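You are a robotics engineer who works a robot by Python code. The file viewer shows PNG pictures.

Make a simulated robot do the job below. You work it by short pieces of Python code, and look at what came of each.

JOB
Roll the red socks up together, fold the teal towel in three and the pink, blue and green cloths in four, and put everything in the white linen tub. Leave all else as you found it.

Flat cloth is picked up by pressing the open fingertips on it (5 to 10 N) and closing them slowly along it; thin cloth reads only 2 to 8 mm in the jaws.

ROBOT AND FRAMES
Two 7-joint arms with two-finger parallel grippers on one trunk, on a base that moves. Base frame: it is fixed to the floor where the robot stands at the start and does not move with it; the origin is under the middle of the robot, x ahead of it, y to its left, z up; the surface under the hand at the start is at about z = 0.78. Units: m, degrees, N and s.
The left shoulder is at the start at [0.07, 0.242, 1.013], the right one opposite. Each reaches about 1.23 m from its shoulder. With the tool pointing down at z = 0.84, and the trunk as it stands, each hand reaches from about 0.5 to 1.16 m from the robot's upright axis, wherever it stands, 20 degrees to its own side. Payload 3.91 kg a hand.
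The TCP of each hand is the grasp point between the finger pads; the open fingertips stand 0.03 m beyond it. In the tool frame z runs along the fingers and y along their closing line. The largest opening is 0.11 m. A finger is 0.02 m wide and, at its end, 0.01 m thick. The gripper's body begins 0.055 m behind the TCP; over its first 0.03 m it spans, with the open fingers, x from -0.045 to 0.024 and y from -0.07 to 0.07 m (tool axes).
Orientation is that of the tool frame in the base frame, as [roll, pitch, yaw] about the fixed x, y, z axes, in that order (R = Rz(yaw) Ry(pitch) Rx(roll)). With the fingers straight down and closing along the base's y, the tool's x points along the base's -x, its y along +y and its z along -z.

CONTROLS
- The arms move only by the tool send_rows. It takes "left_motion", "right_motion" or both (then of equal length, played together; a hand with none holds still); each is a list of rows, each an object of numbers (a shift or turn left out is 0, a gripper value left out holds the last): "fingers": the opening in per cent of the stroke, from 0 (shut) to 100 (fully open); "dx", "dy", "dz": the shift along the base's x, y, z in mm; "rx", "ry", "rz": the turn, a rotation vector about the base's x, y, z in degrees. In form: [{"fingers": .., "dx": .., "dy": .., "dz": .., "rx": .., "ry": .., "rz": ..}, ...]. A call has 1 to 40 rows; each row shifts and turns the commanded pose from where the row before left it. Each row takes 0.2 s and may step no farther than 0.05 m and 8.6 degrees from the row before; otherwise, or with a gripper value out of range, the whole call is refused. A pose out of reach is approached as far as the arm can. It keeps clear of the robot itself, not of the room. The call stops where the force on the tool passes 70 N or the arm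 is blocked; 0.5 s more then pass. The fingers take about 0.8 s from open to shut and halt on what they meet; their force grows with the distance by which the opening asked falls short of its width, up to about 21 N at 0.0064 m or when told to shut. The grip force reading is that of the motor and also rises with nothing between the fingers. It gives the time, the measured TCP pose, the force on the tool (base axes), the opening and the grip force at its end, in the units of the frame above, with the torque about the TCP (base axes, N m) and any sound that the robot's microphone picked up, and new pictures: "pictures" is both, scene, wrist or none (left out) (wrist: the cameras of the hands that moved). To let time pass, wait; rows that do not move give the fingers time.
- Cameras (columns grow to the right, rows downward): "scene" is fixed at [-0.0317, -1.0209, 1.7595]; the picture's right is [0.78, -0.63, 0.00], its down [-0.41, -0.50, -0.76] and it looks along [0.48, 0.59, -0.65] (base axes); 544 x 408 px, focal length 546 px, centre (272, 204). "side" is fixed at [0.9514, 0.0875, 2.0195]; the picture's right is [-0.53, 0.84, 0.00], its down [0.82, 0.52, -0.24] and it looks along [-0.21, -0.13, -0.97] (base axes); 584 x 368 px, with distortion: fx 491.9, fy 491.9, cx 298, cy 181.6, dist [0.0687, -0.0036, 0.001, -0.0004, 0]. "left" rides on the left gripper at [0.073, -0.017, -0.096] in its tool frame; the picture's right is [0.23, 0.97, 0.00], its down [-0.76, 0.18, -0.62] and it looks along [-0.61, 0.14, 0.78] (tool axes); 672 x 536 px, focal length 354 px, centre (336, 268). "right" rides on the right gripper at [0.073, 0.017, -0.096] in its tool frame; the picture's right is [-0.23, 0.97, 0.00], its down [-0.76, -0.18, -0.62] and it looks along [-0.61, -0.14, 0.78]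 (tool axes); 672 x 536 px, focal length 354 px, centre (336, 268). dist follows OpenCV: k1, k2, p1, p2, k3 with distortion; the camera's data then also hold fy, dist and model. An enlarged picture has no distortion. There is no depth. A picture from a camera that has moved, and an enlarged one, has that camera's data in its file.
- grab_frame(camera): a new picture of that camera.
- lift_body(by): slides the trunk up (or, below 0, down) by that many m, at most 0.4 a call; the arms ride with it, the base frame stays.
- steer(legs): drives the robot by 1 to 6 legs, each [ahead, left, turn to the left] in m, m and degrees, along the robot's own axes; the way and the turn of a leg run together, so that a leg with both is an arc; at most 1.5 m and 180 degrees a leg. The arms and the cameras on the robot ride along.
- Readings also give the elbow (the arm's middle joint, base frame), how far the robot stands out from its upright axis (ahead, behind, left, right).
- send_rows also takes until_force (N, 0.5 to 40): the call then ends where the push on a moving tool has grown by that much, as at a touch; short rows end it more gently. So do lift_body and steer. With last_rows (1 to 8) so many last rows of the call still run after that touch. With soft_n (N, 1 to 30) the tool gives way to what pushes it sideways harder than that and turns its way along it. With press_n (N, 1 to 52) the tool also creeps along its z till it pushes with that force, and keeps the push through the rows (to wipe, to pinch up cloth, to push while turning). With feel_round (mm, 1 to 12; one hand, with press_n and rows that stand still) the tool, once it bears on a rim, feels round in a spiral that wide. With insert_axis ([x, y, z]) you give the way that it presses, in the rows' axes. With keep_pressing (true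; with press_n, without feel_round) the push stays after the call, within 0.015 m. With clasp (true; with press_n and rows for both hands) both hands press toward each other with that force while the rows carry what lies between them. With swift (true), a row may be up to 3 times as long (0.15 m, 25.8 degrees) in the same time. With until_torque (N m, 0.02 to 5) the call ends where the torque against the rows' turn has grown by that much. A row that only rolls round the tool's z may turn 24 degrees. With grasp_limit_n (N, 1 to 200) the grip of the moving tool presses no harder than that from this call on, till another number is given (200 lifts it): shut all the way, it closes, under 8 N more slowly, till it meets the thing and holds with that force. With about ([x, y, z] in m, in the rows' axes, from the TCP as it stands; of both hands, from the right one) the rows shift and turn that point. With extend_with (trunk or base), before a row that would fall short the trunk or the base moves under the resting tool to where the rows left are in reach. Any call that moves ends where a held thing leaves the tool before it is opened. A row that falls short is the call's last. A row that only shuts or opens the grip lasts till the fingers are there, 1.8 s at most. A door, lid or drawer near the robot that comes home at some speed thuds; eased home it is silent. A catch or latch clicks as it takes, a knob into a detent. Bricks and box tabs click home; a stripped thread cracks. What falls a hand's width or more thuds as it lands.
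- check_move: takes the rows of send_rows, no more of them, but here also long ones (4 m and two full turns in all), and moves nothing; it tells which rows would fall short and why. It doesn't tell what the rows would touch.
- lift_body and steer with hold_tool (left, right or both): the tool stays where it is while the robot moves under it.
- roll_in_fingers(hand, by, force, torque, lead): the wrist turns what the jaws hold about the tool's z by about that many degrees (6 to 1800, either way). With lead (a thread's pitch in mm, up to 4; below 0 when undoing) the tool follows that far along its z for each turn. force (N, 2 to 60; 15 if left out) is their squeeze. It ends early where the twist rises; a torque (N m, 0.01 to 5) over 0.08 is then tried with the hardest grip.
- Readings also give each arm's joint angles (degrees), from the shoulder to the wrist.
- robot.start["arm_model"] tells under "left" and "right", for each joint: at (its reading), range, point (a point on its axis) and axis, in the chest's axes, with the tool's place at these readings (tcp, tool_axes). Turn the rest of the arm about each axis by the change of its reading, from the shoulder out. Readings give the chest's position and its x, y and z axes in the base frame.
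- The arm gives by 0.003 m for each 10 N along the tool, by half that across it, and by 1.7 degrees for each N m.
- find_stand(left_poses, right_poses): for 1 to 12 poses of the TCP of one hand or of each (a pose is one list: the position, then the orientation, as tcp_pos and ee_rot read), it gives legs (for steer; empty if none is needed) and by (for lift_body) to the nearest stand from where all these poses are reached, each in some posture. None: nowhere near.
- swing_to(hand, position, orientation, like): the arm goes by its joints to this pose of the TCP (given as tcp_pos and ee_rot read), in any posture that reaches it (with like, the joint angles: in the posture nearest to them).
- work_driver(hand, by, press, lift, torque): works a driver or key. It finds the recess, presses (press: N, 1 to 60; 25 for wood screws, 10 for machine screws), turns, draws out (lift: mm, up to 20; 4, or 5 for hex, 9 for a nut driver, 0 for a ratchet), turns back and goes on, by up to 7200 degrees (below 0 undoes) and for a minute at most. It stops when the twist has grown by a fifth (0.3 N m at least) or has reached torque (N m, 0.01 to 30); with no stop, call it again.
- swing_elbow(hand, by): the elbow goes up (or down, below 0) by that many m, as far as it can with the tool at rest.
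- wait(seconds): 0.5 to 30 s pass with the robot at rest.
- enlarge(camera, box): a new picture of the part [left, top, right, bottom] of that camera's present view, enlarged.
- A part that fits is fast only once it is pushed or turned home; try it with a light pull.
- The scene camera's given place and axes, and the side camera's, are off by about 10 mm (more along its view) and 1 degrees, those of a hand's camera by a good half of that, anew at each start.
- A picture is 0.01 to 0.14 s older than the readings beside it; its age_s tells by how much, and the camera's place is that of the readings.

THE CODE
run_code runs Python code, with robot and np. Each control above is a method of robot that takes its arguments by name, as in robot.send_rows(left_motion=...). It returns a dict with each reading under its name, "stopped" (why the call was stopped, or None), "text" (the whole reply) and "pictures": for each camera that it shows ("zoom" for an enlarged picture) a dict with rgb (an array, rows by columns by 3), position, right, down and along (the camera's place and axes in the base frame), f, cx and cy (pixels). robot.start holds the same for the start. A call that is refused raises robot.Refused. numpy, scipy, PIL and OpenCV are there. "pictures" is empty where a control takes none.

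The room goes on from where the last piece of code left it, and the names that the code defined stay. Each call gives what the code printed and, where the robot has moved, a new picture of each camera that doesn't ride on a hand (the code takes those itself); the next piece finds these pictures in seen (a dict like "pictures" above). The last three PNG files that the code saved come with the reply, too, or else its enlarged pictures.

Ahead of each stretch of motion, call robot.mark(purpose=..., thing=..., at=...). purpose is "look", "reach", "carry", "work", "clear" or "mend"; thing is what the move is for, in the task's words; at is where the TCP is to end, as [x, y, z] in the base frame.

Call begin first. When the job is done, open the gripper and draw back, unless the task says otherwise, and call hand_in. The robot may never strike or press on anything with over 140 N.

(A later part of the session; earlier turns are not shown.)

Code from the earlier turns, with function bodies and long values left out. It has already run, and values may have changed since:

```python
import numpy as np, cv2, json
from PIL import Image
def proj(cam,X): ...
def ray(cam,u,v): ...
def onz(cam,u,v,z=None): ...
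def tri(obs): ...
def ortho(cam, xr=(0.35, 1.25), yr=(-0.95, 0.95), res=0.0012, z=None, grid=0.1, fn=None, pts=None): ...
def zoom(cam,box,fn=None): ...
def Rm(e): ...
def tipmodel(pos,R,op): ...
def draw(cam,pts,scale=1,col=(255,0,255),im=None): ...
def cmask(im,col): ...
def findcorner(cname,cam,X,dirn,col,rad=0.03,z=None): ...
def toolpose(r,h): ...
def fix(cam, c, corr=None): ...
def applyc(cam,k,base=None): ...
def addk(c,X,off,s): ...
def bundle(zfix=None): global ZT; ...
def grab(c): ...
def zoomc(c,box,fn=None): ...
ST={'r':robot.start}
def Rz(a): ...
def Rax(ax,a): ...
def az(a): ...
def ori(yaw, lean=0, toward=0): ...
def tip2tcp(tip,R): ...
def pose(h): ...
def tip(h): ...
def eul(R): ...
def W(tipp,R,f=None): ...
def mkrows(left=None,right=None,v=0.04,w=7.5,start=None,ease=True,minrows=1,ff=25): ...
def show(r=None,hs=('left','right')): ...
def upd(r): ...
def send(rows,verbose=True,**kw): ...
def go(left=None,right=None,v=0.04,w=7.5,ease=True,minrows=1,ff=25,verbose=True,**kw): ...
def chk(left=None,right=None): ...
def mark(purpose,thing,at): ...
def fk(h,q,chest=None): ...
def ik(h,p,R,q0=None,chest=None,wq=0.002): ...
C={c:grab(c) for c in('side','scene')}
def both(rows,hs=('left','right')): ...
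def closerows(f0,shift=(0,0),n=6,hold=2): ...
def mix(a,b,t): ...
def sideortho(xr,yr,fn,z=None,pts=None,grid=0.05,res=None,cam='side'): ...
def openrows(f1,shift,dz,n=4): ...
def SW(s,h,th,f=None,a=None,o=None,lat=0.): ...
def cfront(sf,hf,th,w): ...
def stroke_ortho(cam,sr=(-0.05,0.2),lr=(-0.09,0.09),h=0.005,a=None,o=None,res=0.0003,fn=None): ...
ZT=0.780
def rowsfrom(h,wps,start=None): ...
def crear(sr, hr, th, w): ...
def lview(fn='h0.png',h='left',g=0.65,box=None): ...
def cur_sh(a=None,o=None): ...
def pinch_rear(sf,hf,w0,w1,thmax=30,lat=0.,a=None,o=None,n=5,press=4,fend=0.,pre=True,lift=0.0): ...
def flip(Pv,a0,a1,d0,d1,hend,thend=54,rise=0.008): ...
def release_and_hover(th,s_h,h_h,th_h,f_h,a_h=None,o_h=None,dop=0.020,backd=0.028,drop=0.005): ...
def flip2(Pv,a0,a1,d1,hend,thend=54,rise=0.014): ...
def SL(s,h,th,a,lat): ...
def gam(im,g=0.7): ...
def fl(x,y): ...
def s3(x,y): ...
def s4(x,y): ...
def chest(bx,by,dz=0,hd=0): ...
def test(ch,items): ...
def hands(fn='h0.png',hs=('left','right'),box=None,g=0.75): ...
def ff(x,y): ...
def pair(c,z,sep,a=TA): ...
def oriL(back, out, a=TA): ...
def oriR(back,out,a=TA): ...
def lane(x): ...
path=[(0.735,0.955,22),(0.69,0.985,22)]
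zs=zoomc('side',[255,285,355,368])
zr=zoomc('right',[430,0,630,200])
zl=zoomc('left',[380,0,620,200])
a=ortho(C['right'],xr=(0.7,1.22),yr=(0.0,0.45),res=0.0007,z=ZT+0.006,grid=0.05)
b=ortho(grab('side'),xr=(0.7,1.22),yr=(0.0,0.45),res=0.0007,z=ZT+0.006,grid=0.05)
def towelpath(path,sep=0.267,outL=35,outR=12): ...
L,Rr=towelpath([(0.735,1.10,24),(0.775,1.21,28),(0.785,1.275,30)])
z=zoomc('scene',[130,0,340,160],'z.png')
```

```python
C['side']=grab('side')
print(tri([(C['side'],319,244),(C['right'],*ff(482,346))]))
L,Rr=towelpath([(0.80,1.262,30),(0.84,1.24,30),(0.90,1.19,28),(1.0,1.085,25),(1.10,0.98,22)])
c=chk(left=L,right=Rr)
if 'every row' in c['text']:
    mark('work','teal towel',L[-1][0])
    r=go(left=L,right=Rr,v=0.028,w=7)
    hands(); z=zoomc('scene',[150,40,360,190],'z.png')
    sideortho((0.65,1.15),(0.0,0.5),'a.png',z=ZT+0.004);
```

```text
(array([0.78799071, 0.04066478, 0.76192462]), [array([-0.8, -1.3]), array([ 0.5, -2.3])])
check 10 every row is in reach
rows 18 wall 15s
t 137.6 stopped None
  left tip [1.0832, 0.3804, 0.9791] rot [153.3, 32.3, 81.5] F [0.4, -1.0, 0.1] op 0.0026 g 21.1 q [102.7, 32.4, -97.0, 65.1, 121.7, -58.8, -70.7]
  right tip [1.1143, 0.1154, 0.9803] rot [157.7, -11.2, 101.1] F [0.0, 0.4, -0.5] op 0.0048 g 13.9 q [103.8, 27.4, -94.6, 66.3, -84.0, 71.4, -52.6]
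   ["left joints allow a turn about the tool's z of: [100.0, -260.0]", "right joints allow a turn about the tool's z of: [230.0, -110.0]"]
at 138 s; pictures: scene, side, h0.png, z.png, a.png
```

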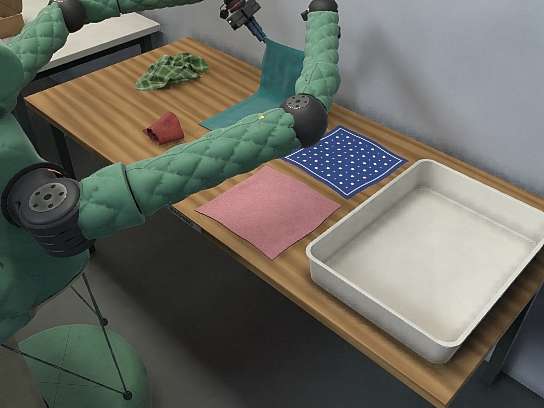

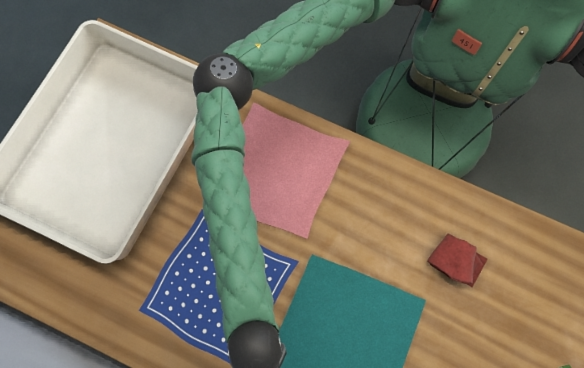

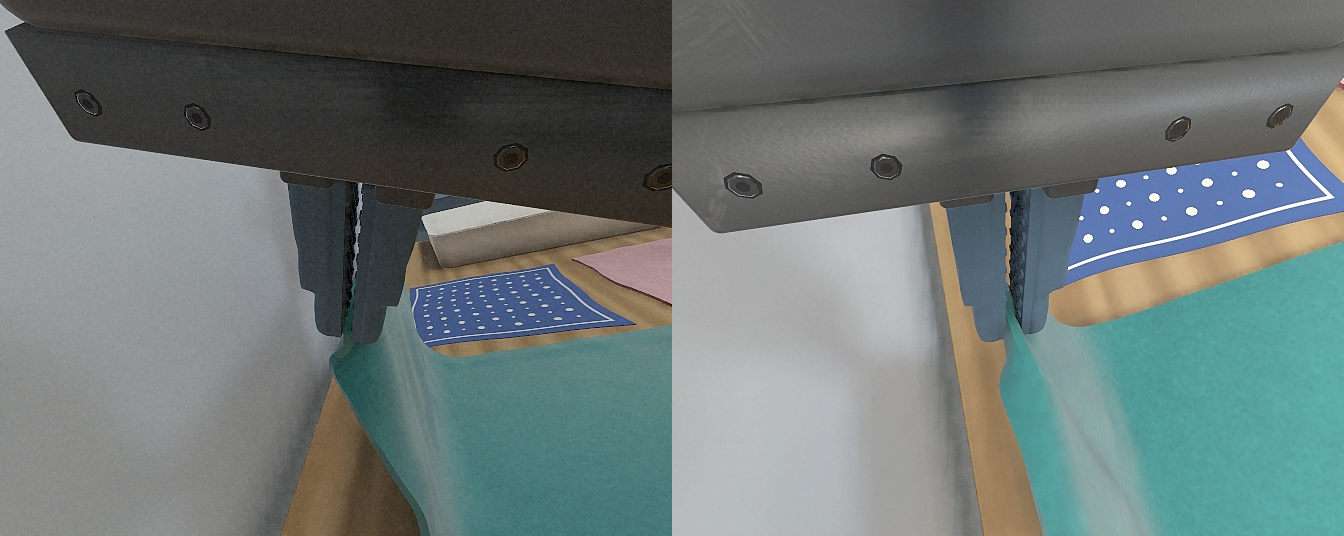

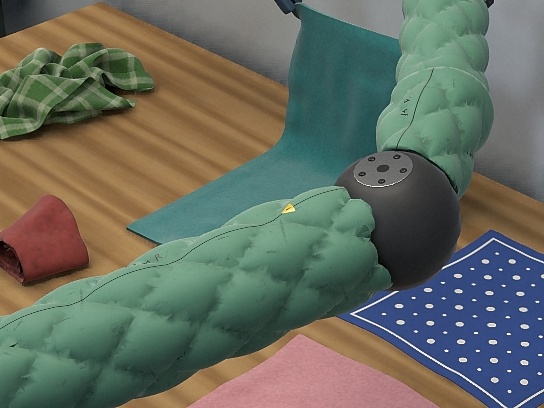

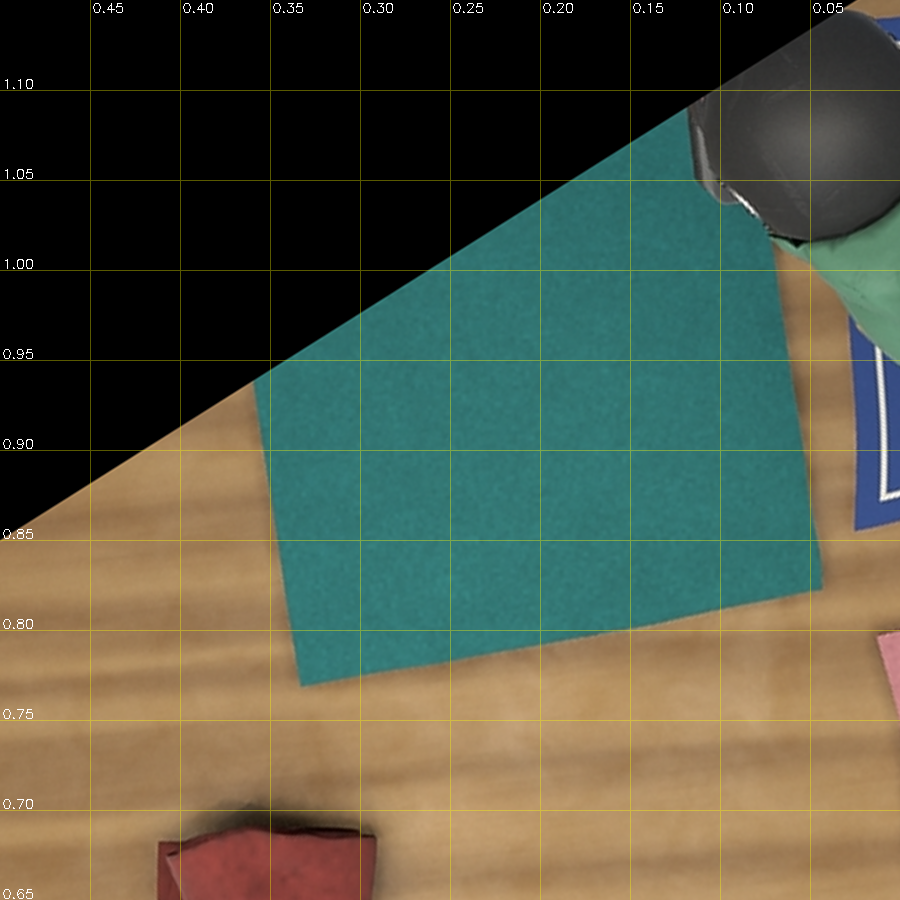

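```python
TA2=8.5; eu,ev=az(TA2),az(TA2+90)
NL=np.array([0.769,0.333,ZT]); NR=np.array([0.823,0.043,ZT])
def TLp(u,h,dv=0.008): return NL+u*eu-dv*ev+[0,0,h]
def TRp(u,h,dv=0.019): return NR+u*eu+dv*ev+[0,0,h]
L=[W(TLp(0.305,0.15),oriL(24,34,TA2)),W(TLp(0.26,0.10),oriL(30,33,TA2)),W(TLp(0.21,0.05),oriL(37,32,TA2)),W(TLp(0.186,0.02),oriL(40,32,TA2))]
Rr=[W(TRp(0.30,0.145),oriR(24,12,TA2)),W(TRp(0.266,0.095),oriR(30,10,TA2)),W(TRp(0.222,0.048),oriR(37,8,TA2)),W(TRp(0.200,0.02),oriR(40,6,TA2))]
c=chk(left=L,right=Rr)
if 'every row' in c['text']:
    mark('work','teal towel',L[-1][0])
    r=go(left=L,right=Rr,v=0.022,w=7)
    hands(); z=zoomc('scene',[150,40,360,190],'z.png')
    sideortho((0.65,1.15),(0.0,0.5),'a.png',z=ZT+0.008);
```

```text
check 6 every row is in reach
rows 13 wall 9s
t 141.4 stopped None
  left tip [0.9542, 0.3528, 0.8003] rot [135.6, 23.9, 76.7] F [0.4, -1.8, 0.1] op 0.0026 g 21.1 q [103.3, 44.5, -114.9, 100.1, 78.4, -25.2, -34.6]
  right tip [1.0181, 0.0912, 0.8004] rot [139.8, -4.6, 102.4] F [0.4, 0.4, -0.2] op 0.0044 g 12.7 q [97.5, 39.6, -104.2, 97.6, -120.9, 54.5, -22.6]
   ["left joints allow a turn about the tool's z of: [160.0, -220.0]", "right joints allow a turn about the tool's z of: [240.0, -170.0]"]
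at 141 s; pictures: scene, side, h0.png, z.png, a.png
```

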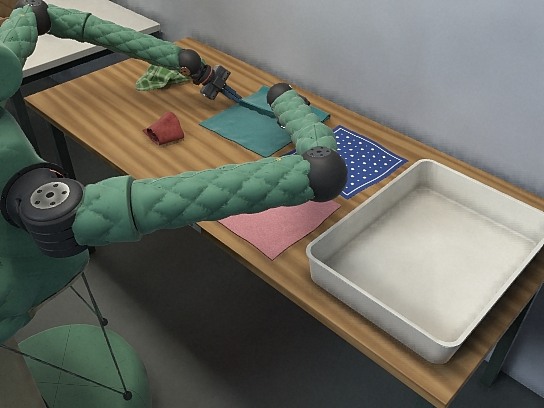

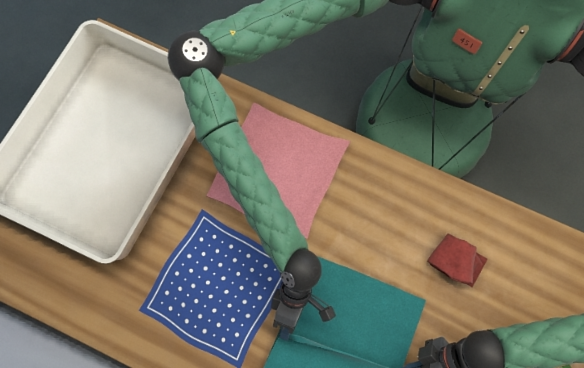

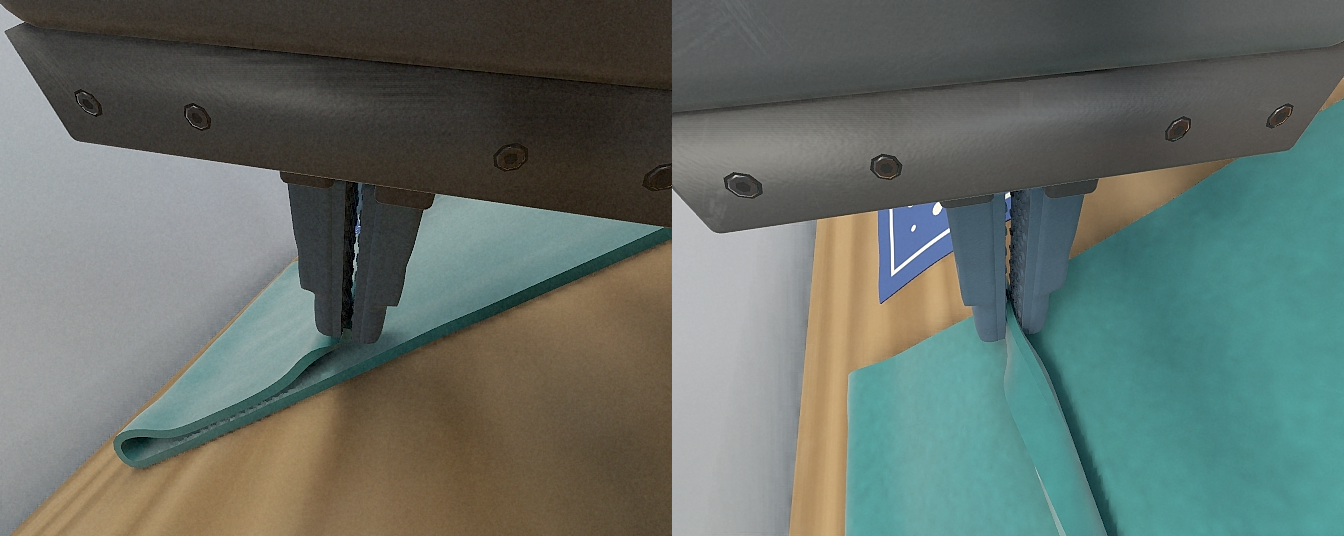

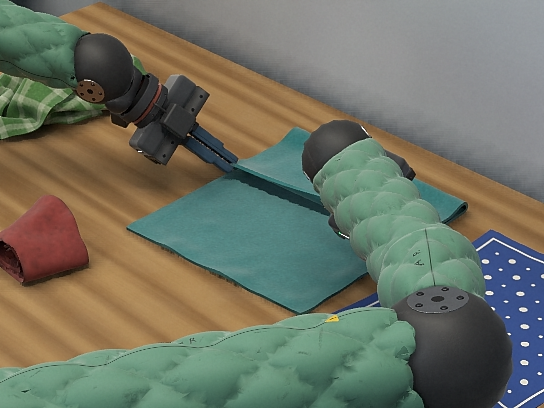

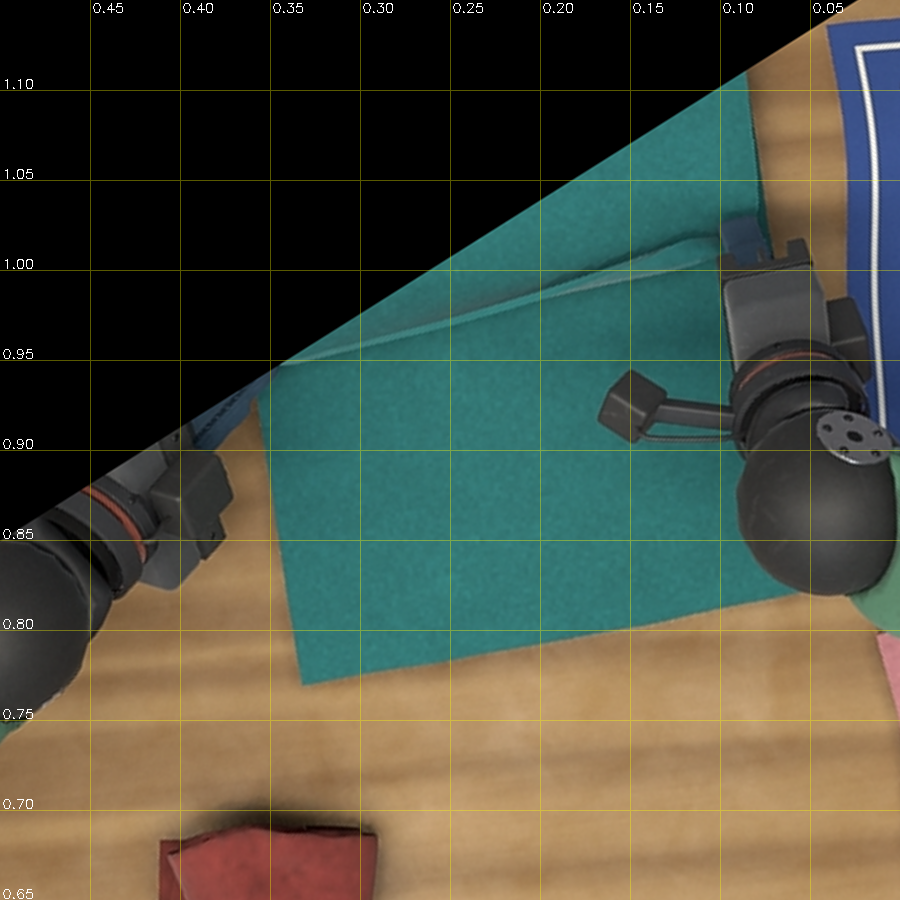

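```python
pf=onz(C['left'],*ff(114,445),0.79); pg=onz(C['right'],*ff(177,373),0.79)
print('fold u left',(pf-NL)@eu,(pf-NL)@ev,'right',(pg-NR)@eu,(pg-NR)@ev)
def lowerdir(R):
    y=R[:,1]; return y if y[2]<0 else -y
def release(hs,dop=0.018,keep=0.5,n=3):
    # open; the hand shifts so that the lower finger stays about where it is
    rows={}
    for h in hs:
        p,R=pose(h); d=-lowerdir(R)*dop*keep*1000; f=(ST['r'][h+'_opening']+dop)/0.11*100
        rows[h+'_motion']=[dict(fingers=f,dx=d[0]/2,dy=d[1]/2,dz=d[2]/2)]*2+[dict(dz=0)]*(n-2)
    return send(rows,verbose=False)
mark('clear','teal towel',pose('left')[0])
release(('left','right'))
def backoff(h,d,extra=(0,0,0)): p,R=pose(h); return (p-R[:,2]*d+np.array(extra),R,None)
gl=TLp(0.008,0.0,0.020); gr=TRp(0.008,0.0,0.020)
L=[backoff('left',0.02,-0.012*eu),W(TLp(0.09,0.06,0.008),oriL(18,15,TA2),28),W(gl+[0,0,0.028],oriL(6,0,TA2),30)]
Rr=[backoff('right',0.02,-0.016*eu),W(TRp(0.10,0.06),oriR(18,3,TA2),28),W(gr+[0,0,0.028],oriR(6,0,TA2),30)]
mark('reach','teal towel',L[-1][0])
r=go(left=L,right=Rr,v=0.025,w=7)
hands(); z=zoomc('scene',[150,40,360,190],'z.png')
sideortho((0.65,1.15),(0.0,0.5),'a.png',z=ZT+0.008);
```

```text
fold u left 0.3624196215200603 -0.018828151266861954 right 0.33595936053359526 -0.006155880178845378
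rows 11 wall 4s
t 145.2 stopped None
  left tip [0.7799, 0.314, 0.8082] rot [173.4, -0.3, 98.4] F [0.0, -0.2, 0.5] op 0.0314 g 0.1 q [116.6, 34.7, -121.2, 110.2, 98.9, -66.8, -19.2]
  right tip [0.8282, 0.0627, 0.8081] rot [173.8, 0.0, 98.3] F [0.4, 0.2, -0.1] op 0.0326 g 0.1 q [103.4, 42.0, -104.7, 108.5, -88.4, 78.6, -25.7]
   ["left joints allow a turn about the tool's z of: [150.0, -200.0]", "right joints allow a turn about the tool's z of: [200.0, -140.0]"]
at 145 s; pictures: scene, side, h0.png, z.png, a.png
```

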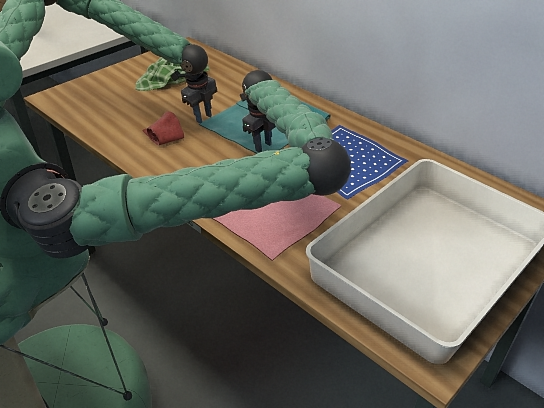

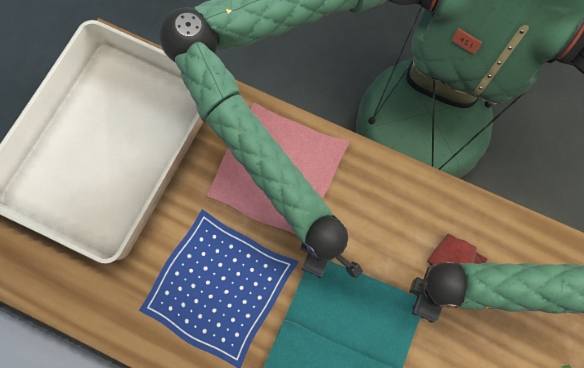

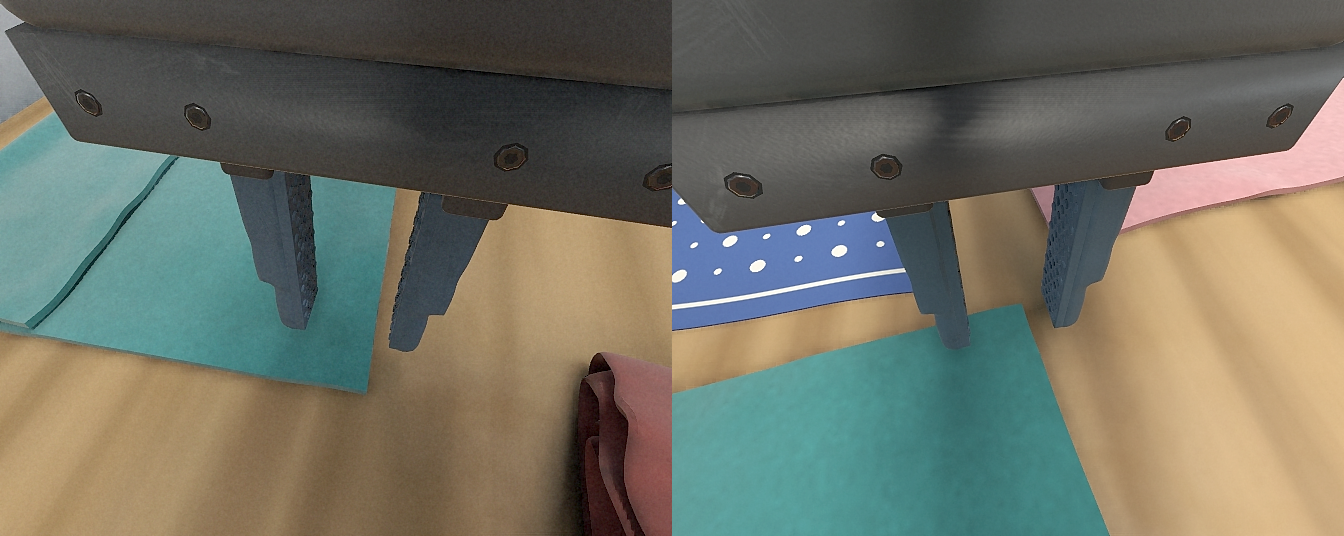

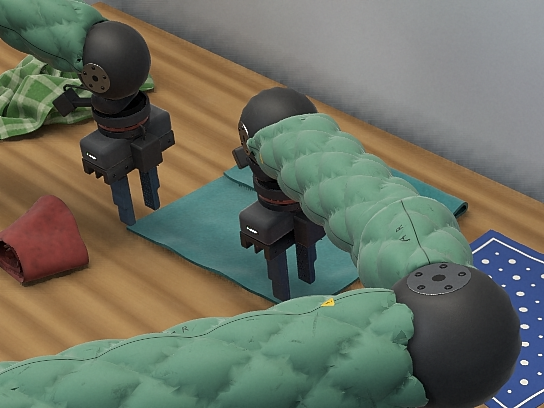

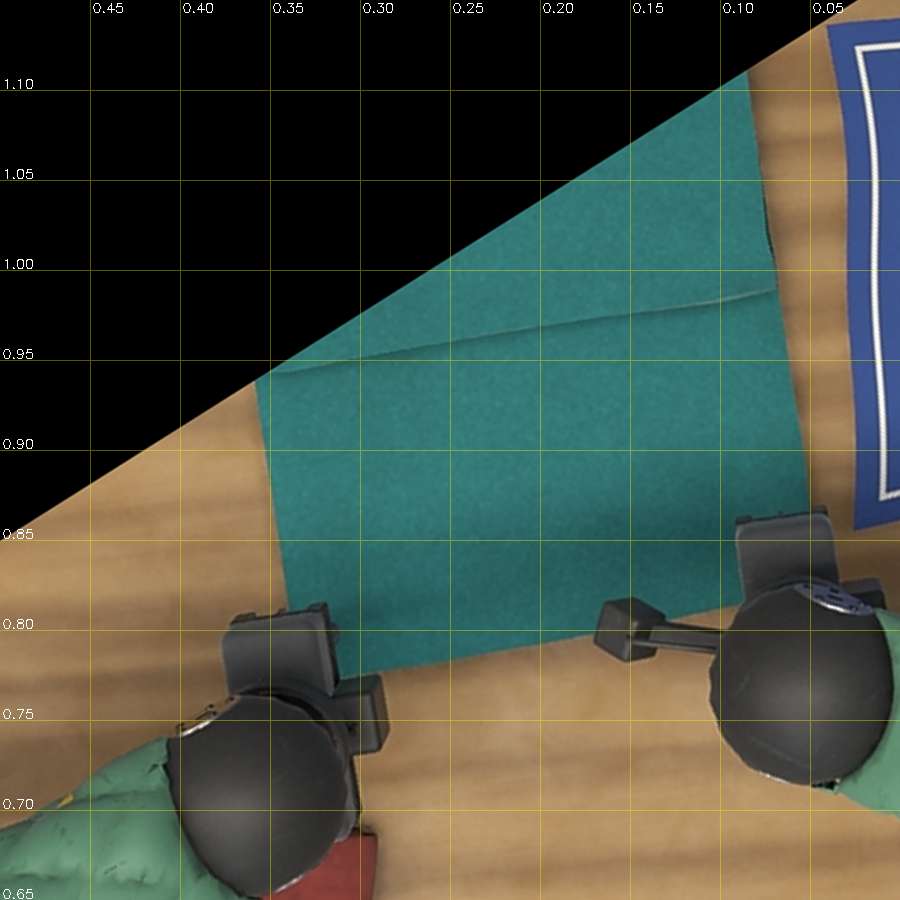

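```python
print([np.round([(p-NL)@eu,(p-NL)@ev],3) for p in (onz(z,467,206,0.789),)])
def edge_pinch(spec,g=0.024,w0=0.032,tc=0.003,press=6,n=3,thing='cloth',verbose=True):
    # spec: hand -> (edge point, inward azimuth, yaw of the tool, outward lean vector or None)
    def P_(E,a,yaw,w_,dh,f,roll):
        th=-min(12,np.degrees(np.arcsin(tc/(w_+0.008))))
        s,_=cfront(g,0,th,w_); _,h=crear(0,0.0003,th,w_)
        R=Rax(az(a),roll)@ori(yaw,th,a)
        return W(np.array([E[0],E[1],ZT])+s*az(a)+[0,0,h+dh+0.01*abs(np.sin(np.radians(roll)))],R,f)
    kw={h:[P_(E,a,yaw,w0,0.002,w0/0.11*100,roll)] for h,(E,a,yaw,roll) in spec.items()}
    h0=list(spec)[0]; mark('reach',thing,kw[h0][-1][0])
    go(**kw,v=0.014,verbose=False)
    rows={}
    for h,(E,a,yaw,roll) in spec.items():
        wps=[P_(E,a,yaw,w0,0,None,roll)]*3
        for w_ in np.linspace(w0,0.0155,n+1)[1:]: wps.append(P_(E,a,yaw,w_,0,w_/0.11*100,roll))
        wps.append(P_(E,a,yaw,0.006,0,0.,roll))
        rows[h+'_motion']=rowsfrom(h,wps)+[dict(fingers=0.),dict(fingers=0.),dict(fingers=0.)]
    return send(rows,press_n=press,verbose=verbose)
r=edge_pinch({'left':(TLp(0,0,0.020),TA2,TA2-90,0),'right':(TRp(0,0,0.020),TA2,TA2-90,0)},thing='teal towel')
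hands(box=[170,70,500,330])
```

```text
[array([ 0.334, -0.292])]
rows 10 wall 6s
t 149.3 stopped None
  left tip [0.7922, 0.3162, 0.7843] rot [168.1, 0.4, 98.7] F [-1.4, -0.1, 6.8] op 0.0059 g 15.4 q [114.9, 34.9, -122.1, 111.2, 91.0, -63.3, -15.0]
  right tip [0.8407, 0.067, 0.7826] rot [168.2, 0.0, 98.4] F [-1.2, -0.8, 6.0] op 0.0033 g 20.9 q [101.5, 42.0, -105.5, 109.4, -95.9, 74.9, -23.3]
   ["left joints allow a turn about the tool's z of: [150.0, -190.0]", "right joints allow a turn about the tool's z of: [200.0, -140.0]"]
at 149 s; pictures: scene, side, h0.png
```

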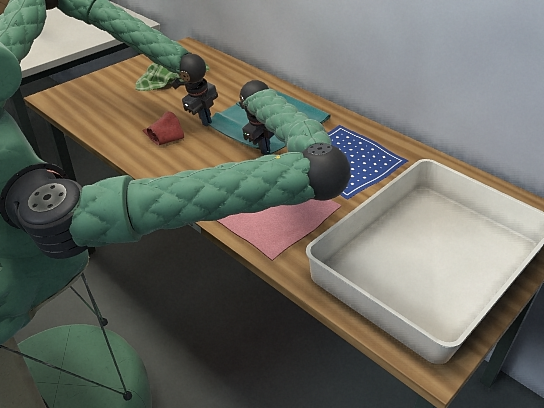

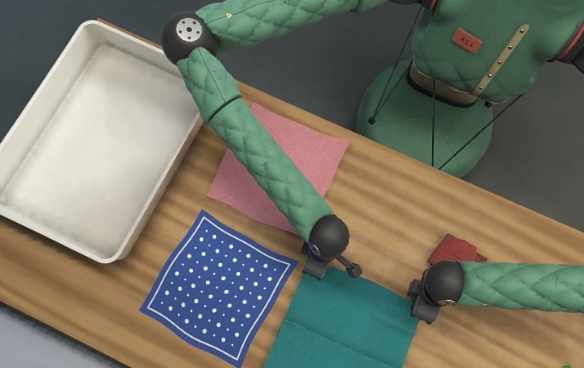

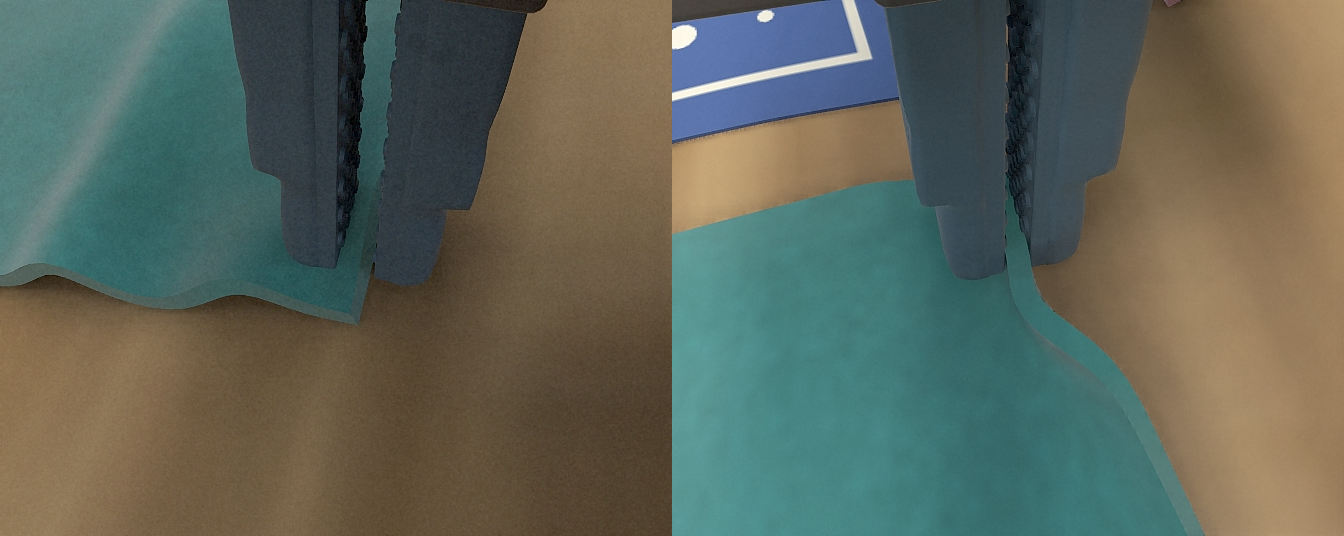

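```python
p=tip('left'); p0=p.copy(); p0[2]=ZT
mark('mend','teal towel',p0+0.011*eu+[0,0,0.034])
r=go(left=[W(p0+0.002*eu+[0,0,0.014],oriL(8,0,TA2),20),W(p0+0.010*eu+[0,0,0.015],oriL(3,0,TA2),33),W(p0+0.010*eu+[0,0,0.006],oriL(2,0,TA2),33)],v=0.01,verbose=False)
r=send(both([dict(dz=0)]*4,('left',)),press_n=7)
def load(h,a):
    M=np.array(ST['r'][h+'_moment']);F=np.array(ST['r'][h+'_contact_force']); p,R=pose(h)
    Mt=M-np.cross(0.03*R[:,2],F); return round(float(-(Mt@az(a+90))/max(F[2],0.5)),4)
print('load offset along u',load('left',TA2))
hands(box=[170,70,500,330])
```

```text
rows 4 wall 3s
t 151.9 stopped None
  left tip [0.8023, 0.3187, 0.7825] rot [177.7, -0.2, 98.4] F [-1.4, -0.2, 8.3] op 0.0355 g 0.0 q [112.8, 33.5, -120.3, 104.7, 102.1, -68.3, -24.1]
   ["left joints allow a turn about the tool's z of: [140.0, -200.0]"]
load offset along u 0.0208
at 152 s; pictures: scene, side, h0.png
```

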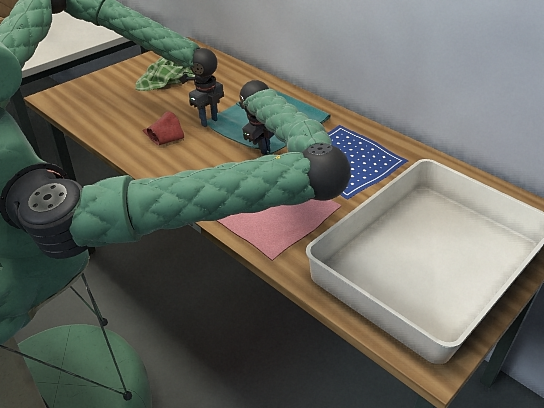

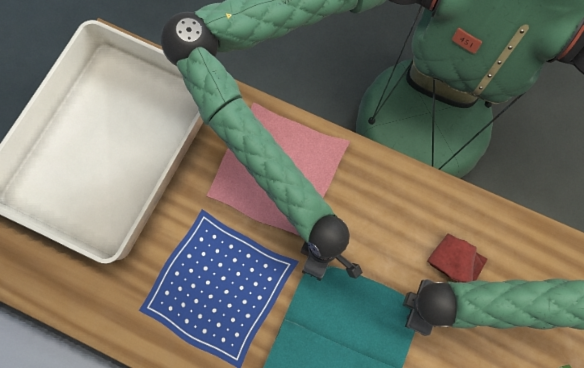

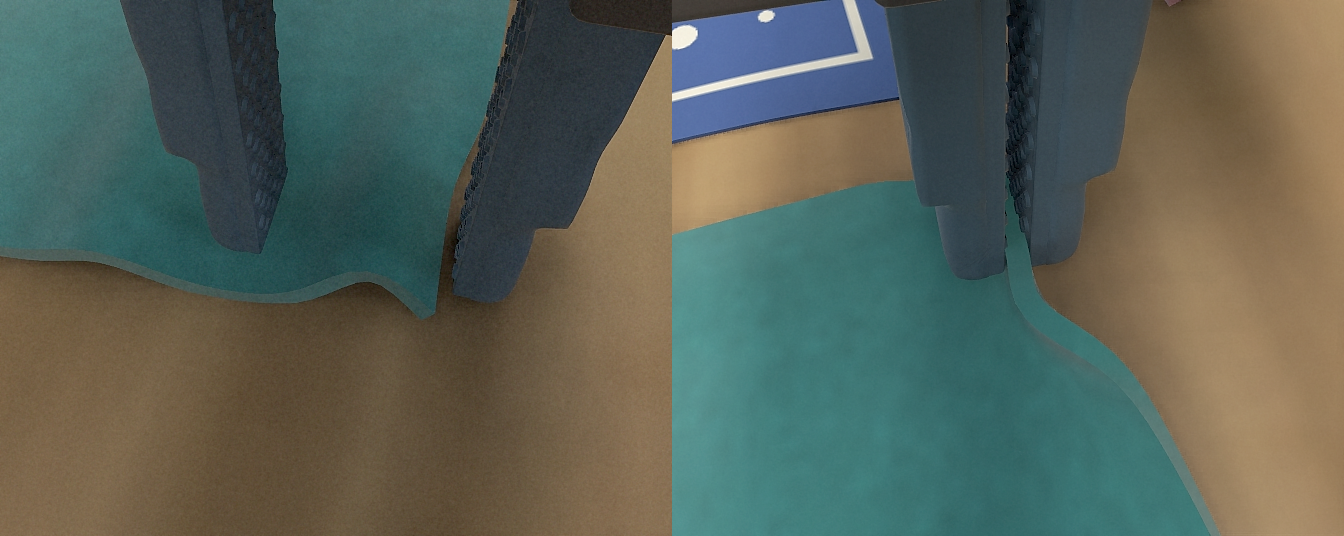

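```python
def closeseq(f0,shift,n=3):
    fs=list(np.linspace(f0,15,n+1)[1:])+[0.]
    sh=np.array(shift[:2])*1000/(n+1)
    return [dict(fingers=float(f),dx=float(sh[0]),dy=float(sh[1])) for f in fs]+[dict(fingers=0.)]*3
mark('mend','teal towel',pose('left')[0]-0.011*eu)
r=send({'left_motion':closeseq(33,-0.011*eu)},press_n=7)
hands(box=[170,70,500,330])
```

```text
rows 7 wall 5s
t 153.7 stopped None
  left tip [0.792, 0.3169, 0.783] rot [177.6, -0.2, 98.5] F [-0.6, -0.4, 8.2] op 0.0056 g 14.4 q [113.0, 34.0, -120.2, 106.2, 101.6, -68.3, -22.9]
   ["left joints allow a turn about the tool's z of: [150.0, -200.0]"]
at 154 s; pictures: scene, side, h0.png
```

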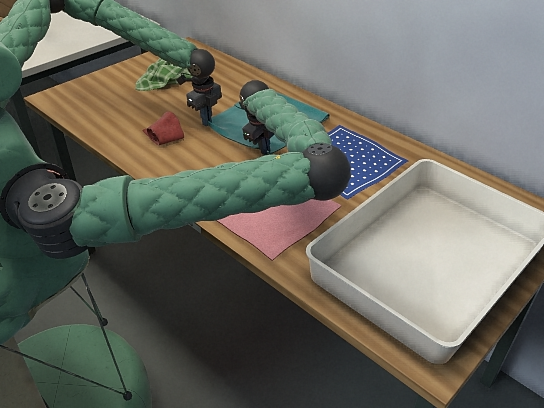

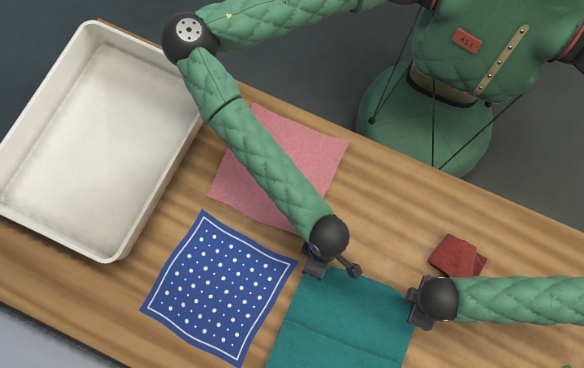

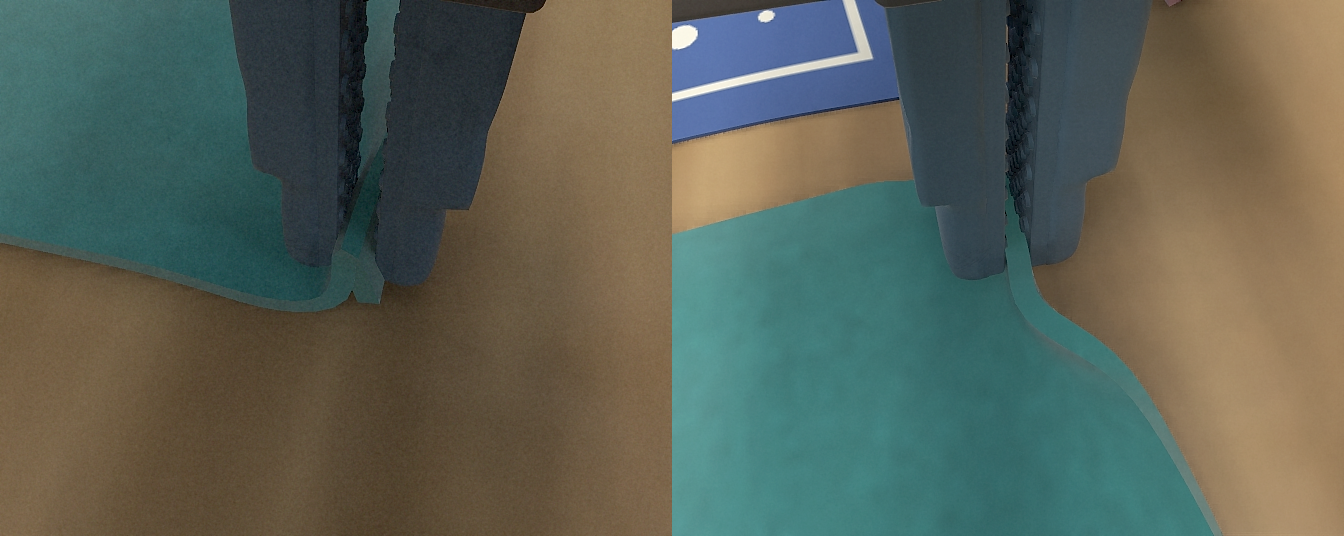

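```python
arc=[(0.04,0.045,8),(0.10,0.098,5),(0.17,0.115,2),(0.24,0.088,0),(0.284,0.046,0),(0.302,0.019,0)]
L=[W(TLp(u-0.011*u/0.3,h*0.96,0.020),oriL(b-4*(b>0),0,TA2)) for u,h,b in arc]
Rr=[W(TRp(u+0.002,h,0.020),oriR(b+4*(u>0.2),0,TA2)) for u,h,b in arc]
c=chk(left=L,right=Rr)
if 'every row' in c['text']:
    mark('work','teal towel',L[-1][0])
    r=go(left=L,right=Rr,v=0.025,w=7)
    hands(); z=zoomc('scene',[150,40,360,190],'z.png')
    sideortho((0.75,1.2),(0.0,0.5),'a.png',z=ZT+0.012);
```

```text
check 9 every row is in reach
rows 17 wall 16s
t 158.1 stopped None
  left tip [1.0591, 0.3564, 0.7953] rot [-179.8, -0.1, 98.5] F [-0.3, -0.2, 0.6] op 0.0052 g 13.9 q [102.1, 16.6, -115.4, 55.3, 112.0, -78.9, -54.3]
  right tip [1.1206, 0.1069, 0.7958] rot [176.2, -0.1, 98.5] F [0.0, 0.7, 0.2] op 0.003 g 21.0 q [95.7, 18.1, -101.3, 51.5, -82.2, 82.1, -58.9]
   ["left joints allow a turn about the tool's z of: [110.0, -230.0]", "right joints allow a turn about the tool's z of: [230.0, -110.0]"]
at 158 s; pictures: scene, side, h0.png, z.png, a.png
```

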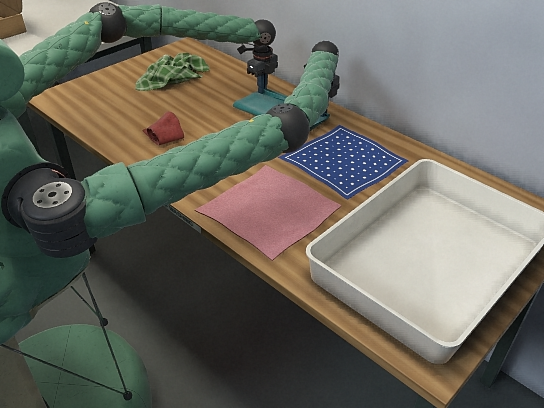

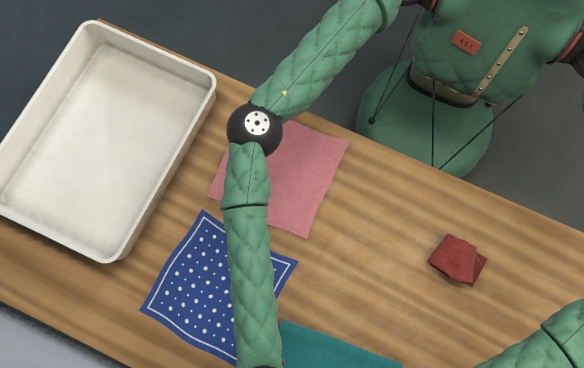

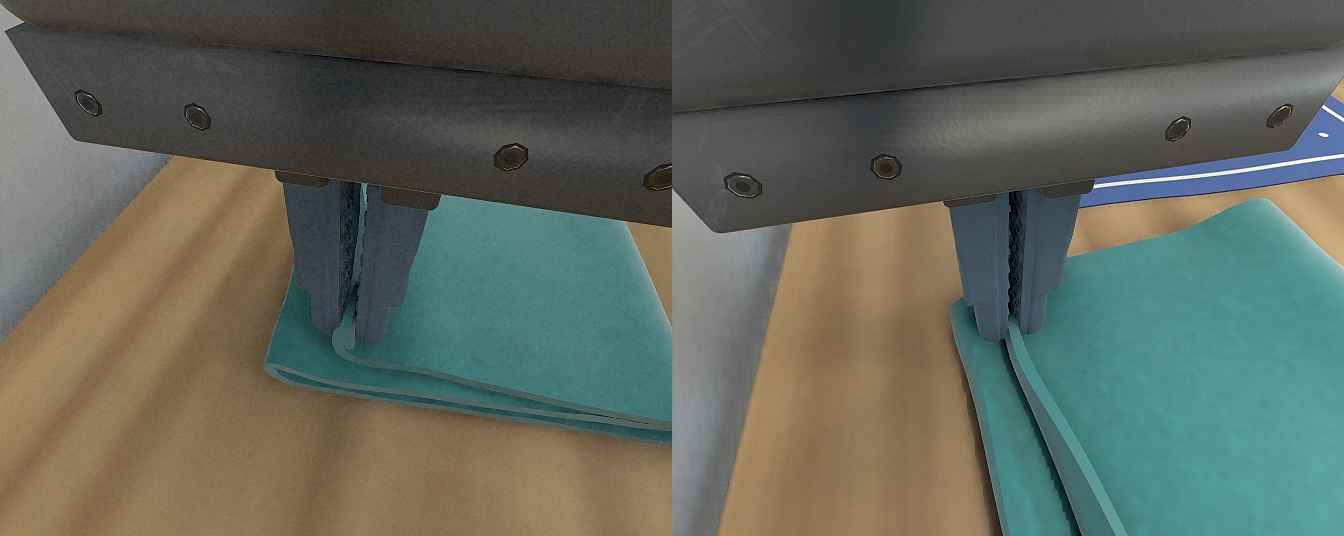

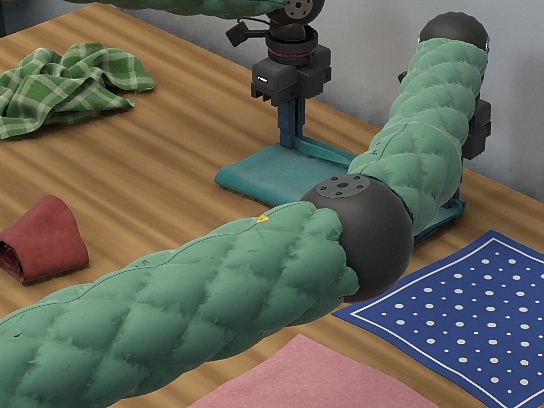

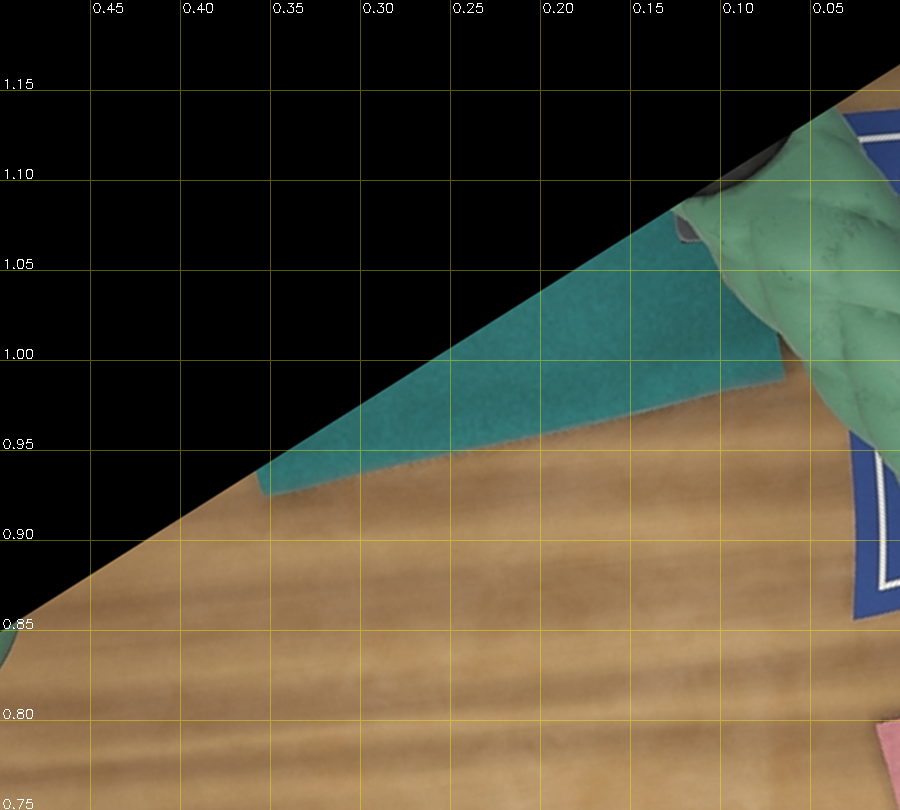

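```python
mark('clear','teal towel',pose('left')[0]+0.03*eu)
def rel_iron(spec,f=28,verbose=False):
    # spec: hand -> (azimuth, first shift, ironing shift)
    rows={}
    for h,(a,d1,d2) in spec.items():
        e=az(a)*1000
        rows[h+'_motion']=[dict(fingers=f,dx=e[0]*d1*0.2,dy=e[1]*d1*0.2,dz=0.5),dict(dx=e[0]*d1*0.4,dy=e[1]*d1*0.4,dz=0.5),dict(dx=e[0]*d1*0.4,dy=e[1]*d1*0.4),
                           dict(dx=e[0]*d2*0.35,dy=e[1]*d2*0.35,dz=0.5),dict(dx=e[0]*d2*0.35,dy=e[1]*d2*0.35,dz=1.5),dict(dx=e[0]*d2*0.3,dy=e[1]*d2*0.3,dz=8),dict(dz=18)]
    return send(rows,verbose=verbose)
r=rel_iron({'left':(TA2,0.012,0.022),'right':(TA2,0.012,0.008)})
hands()
L=[W([1.04,0.36,0.89],oriL(0,0,TA2)),W([0.85,0.33,0.95],oriL(0,0,TA2))]
Rr=[W([1.10,0.09,0.89],oriR(0,0,TA2)),W([0.86,-0.05,0.95],oriR(0,0,TA2))]
items=[('pNL','left',[0.535,-0.045,0.785],ori(-84)),('pNR','right',[0.565,-0.28,0.785],ori(-84)),('pFL','left',[0.79,-0.01,0.785],ori(-84)),('pFR','right',[0.83,-0.245,0.785],ori(-84)),
('pNL','right',[0.54,-0.04,0.785],ori(6)),('pFL','left',[0.78,0.0,0.785],ori(6)),('pNR','right',[0.57,-0.28,0.785],ori(6)),('pFR','left',[0.82,-0.25,0.785],ori(6)),
('bNL','right',[0.875,0.01,0.785],ori(3)),('bFL','left',[1.12,0.025,0.785],ori(3)),('bNR','right',[0.895,-0.24,0.785],ori(3)),('bFR','left',[1.14,-0.225,0.785],ori(3)),('bFR','right',[1.14,-0.225,0.785],ori(-87))]
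for st in [(0.049,0.1156,0,6.8),(0.1,-0.15,0,6.5),(0.13,-0.15,0,0),(0.13,-0.2,0.05,3)]:
    print(st); test(chest(*st),items)
```

```text
(0.049, 0.1156, 0, 6.8)
   pNL        left  0.00 [106, 4, -103, 117, 99, -72, 19]
   pNR        right 0.00 [98, 92, -99, 137, -91, 89, -44]
   pFL        left  0.00 [102, 6, -106, 89, 103, -76, -11]
   pFR        right 0.00 [97, 67, -100, 105, -88, 86, -52]
   pNL        right 1.35 [96, 61, -98, 141, -88, 87, -99]
   pFL        left  0.00 [107, 6, -111, 91, 107, -71, 79]
   pNR        right 0.00 [98, 91, -99, 137, -91, 89, -134]
   pFR        left  0.11 [90, -20, -90, 56, 90, -89, 75]
   bNL        right 0.00 [95, 43, -98, 98, -87, 85, -122]
   bFL        left  3.08 [90, -20, -92, 10, 91, -83, 27]
   bNR        right 0.00 [96, 61, -99, 95, -87, 86, -143]
   bFR        left  13.55 [88, -20, -90, 30, 87, -64, 47]
   bFR        right 0.00 [93, 33, -99, 42, -82, 87, -78]
(0.1, -0.15, 0, 6.5)
   pNL        left  0.03 [110, 35, -111, 141, 94, -72, 12]
   pNR        right 2.66 [97, 56, -99, 141, -85, 86, -5]
   pFL        left  0.00 [107, 33, -112, 110, 99, -74, -18]
   pFR        right 0.00 [97, 46, -99, 111, -87, 84, -25]
   pNL        right 0.00 [95, 23, -95, 133, -89, 84, -70]
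   pFL        left  0.00 [111, 33, -116, 112, 101, -71, 72]
   pNR        right 2.31 [96, 56, -98, 141, -86, 87, -95]
   pFR        left  0.00 [107, 8, -111, 94, 107, -71, 80]
   bNL        right 0.00 [95, 19, -97, 91, -86, 84, -106]
   bFL        left  0.00 [98, 10, -113, 48, 111, -80, 31]
   bNR        right 0.00 [95, 43, -98, 102, -87, 85, -118]
   bFR        left  0.49 [90, -20, -101, 9, 101, -88, 26]
   bFR        right 0.00 [94, 23, -100, 55, -82, 85, -55]
(0.13, -0.15, 0, 0)
   pNL        left  4.11 [79, 42, -81, 141, 94, -99, 15]
   pNR        right 2.68 [98, 47, -99, 141, -85, 85, -3]
   pFL        left  0.00 [110, 42, -115, 118, 98, -73, -13]
   pFR        right 0.00 [96, 39, -99, 112, -87, 84, -24]
   pNL        right 0.00 [95, 15, -95, 132, -89, 84, -69]
   pFL        left  0.00 [113, 43, -119, 120, 99, -71, 77]
   pNR        right 2.33 [96, 48, -97, 141, -86, 86, -93]
   pFR        left  0.00 [109, 16, -113, 103, 105, -70, 86]
   bNL        right 0.00 [95, 12, -97, 90, -86, 84, -105]
   bFL        left  0.00 [102, 24, -115, 64, 109, -77, 38]
   bNR        right 0.00 [95, 36, -97, 102, -87, 85, -117]
   bFR        left  0.00 [98, 1, -112, 44, 112, -81, 43]
   bFR        right 0.00 [94, 16, -100, 56, -82, 85, -54]
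(0.13, -0.2, 0.05, 3)
   pNL        left  3.98 [79, 48, -88, 141, 88, -94, 6]
   pNR        right 2.05 [88, 44, -97, 141, -94, 87, 4]
   pFL        left  0.00 [107, 43, -117, 117, 94, -71, -17]
   pFR        right 0.00 [92, 38, -98, 111, -92, 83, -20]
   pNL        right 0.00 [90, 12, -97, 129, -95, 84, -67]
   pFL        left  0.00 [109, 44, -120, 118, 94, -69, 73]
   pNR        right 1.72 [89, 44, -98, 141, -94, 86, -86]
   pFR        left  0.00 [104, 17, -113, 104, 100, -69, 85]
   bNL        right 0.00 [92, 10, -98, 88, -88, 82, -103]
   bFL        left  0.00 [98, 22, -115, 61, 108, -75, 34]
   bNR        right 0.00 [92, 35, -99, 102, -90, 82, -113]
   bFR        left  0.00 [95, 1, -113, 44, 110, -78, 40]
   bFR        right 0.00 [91, 16, -100, 56, -84, 82, -51]
at 160 s; pictures: scene, side, h0.png
```

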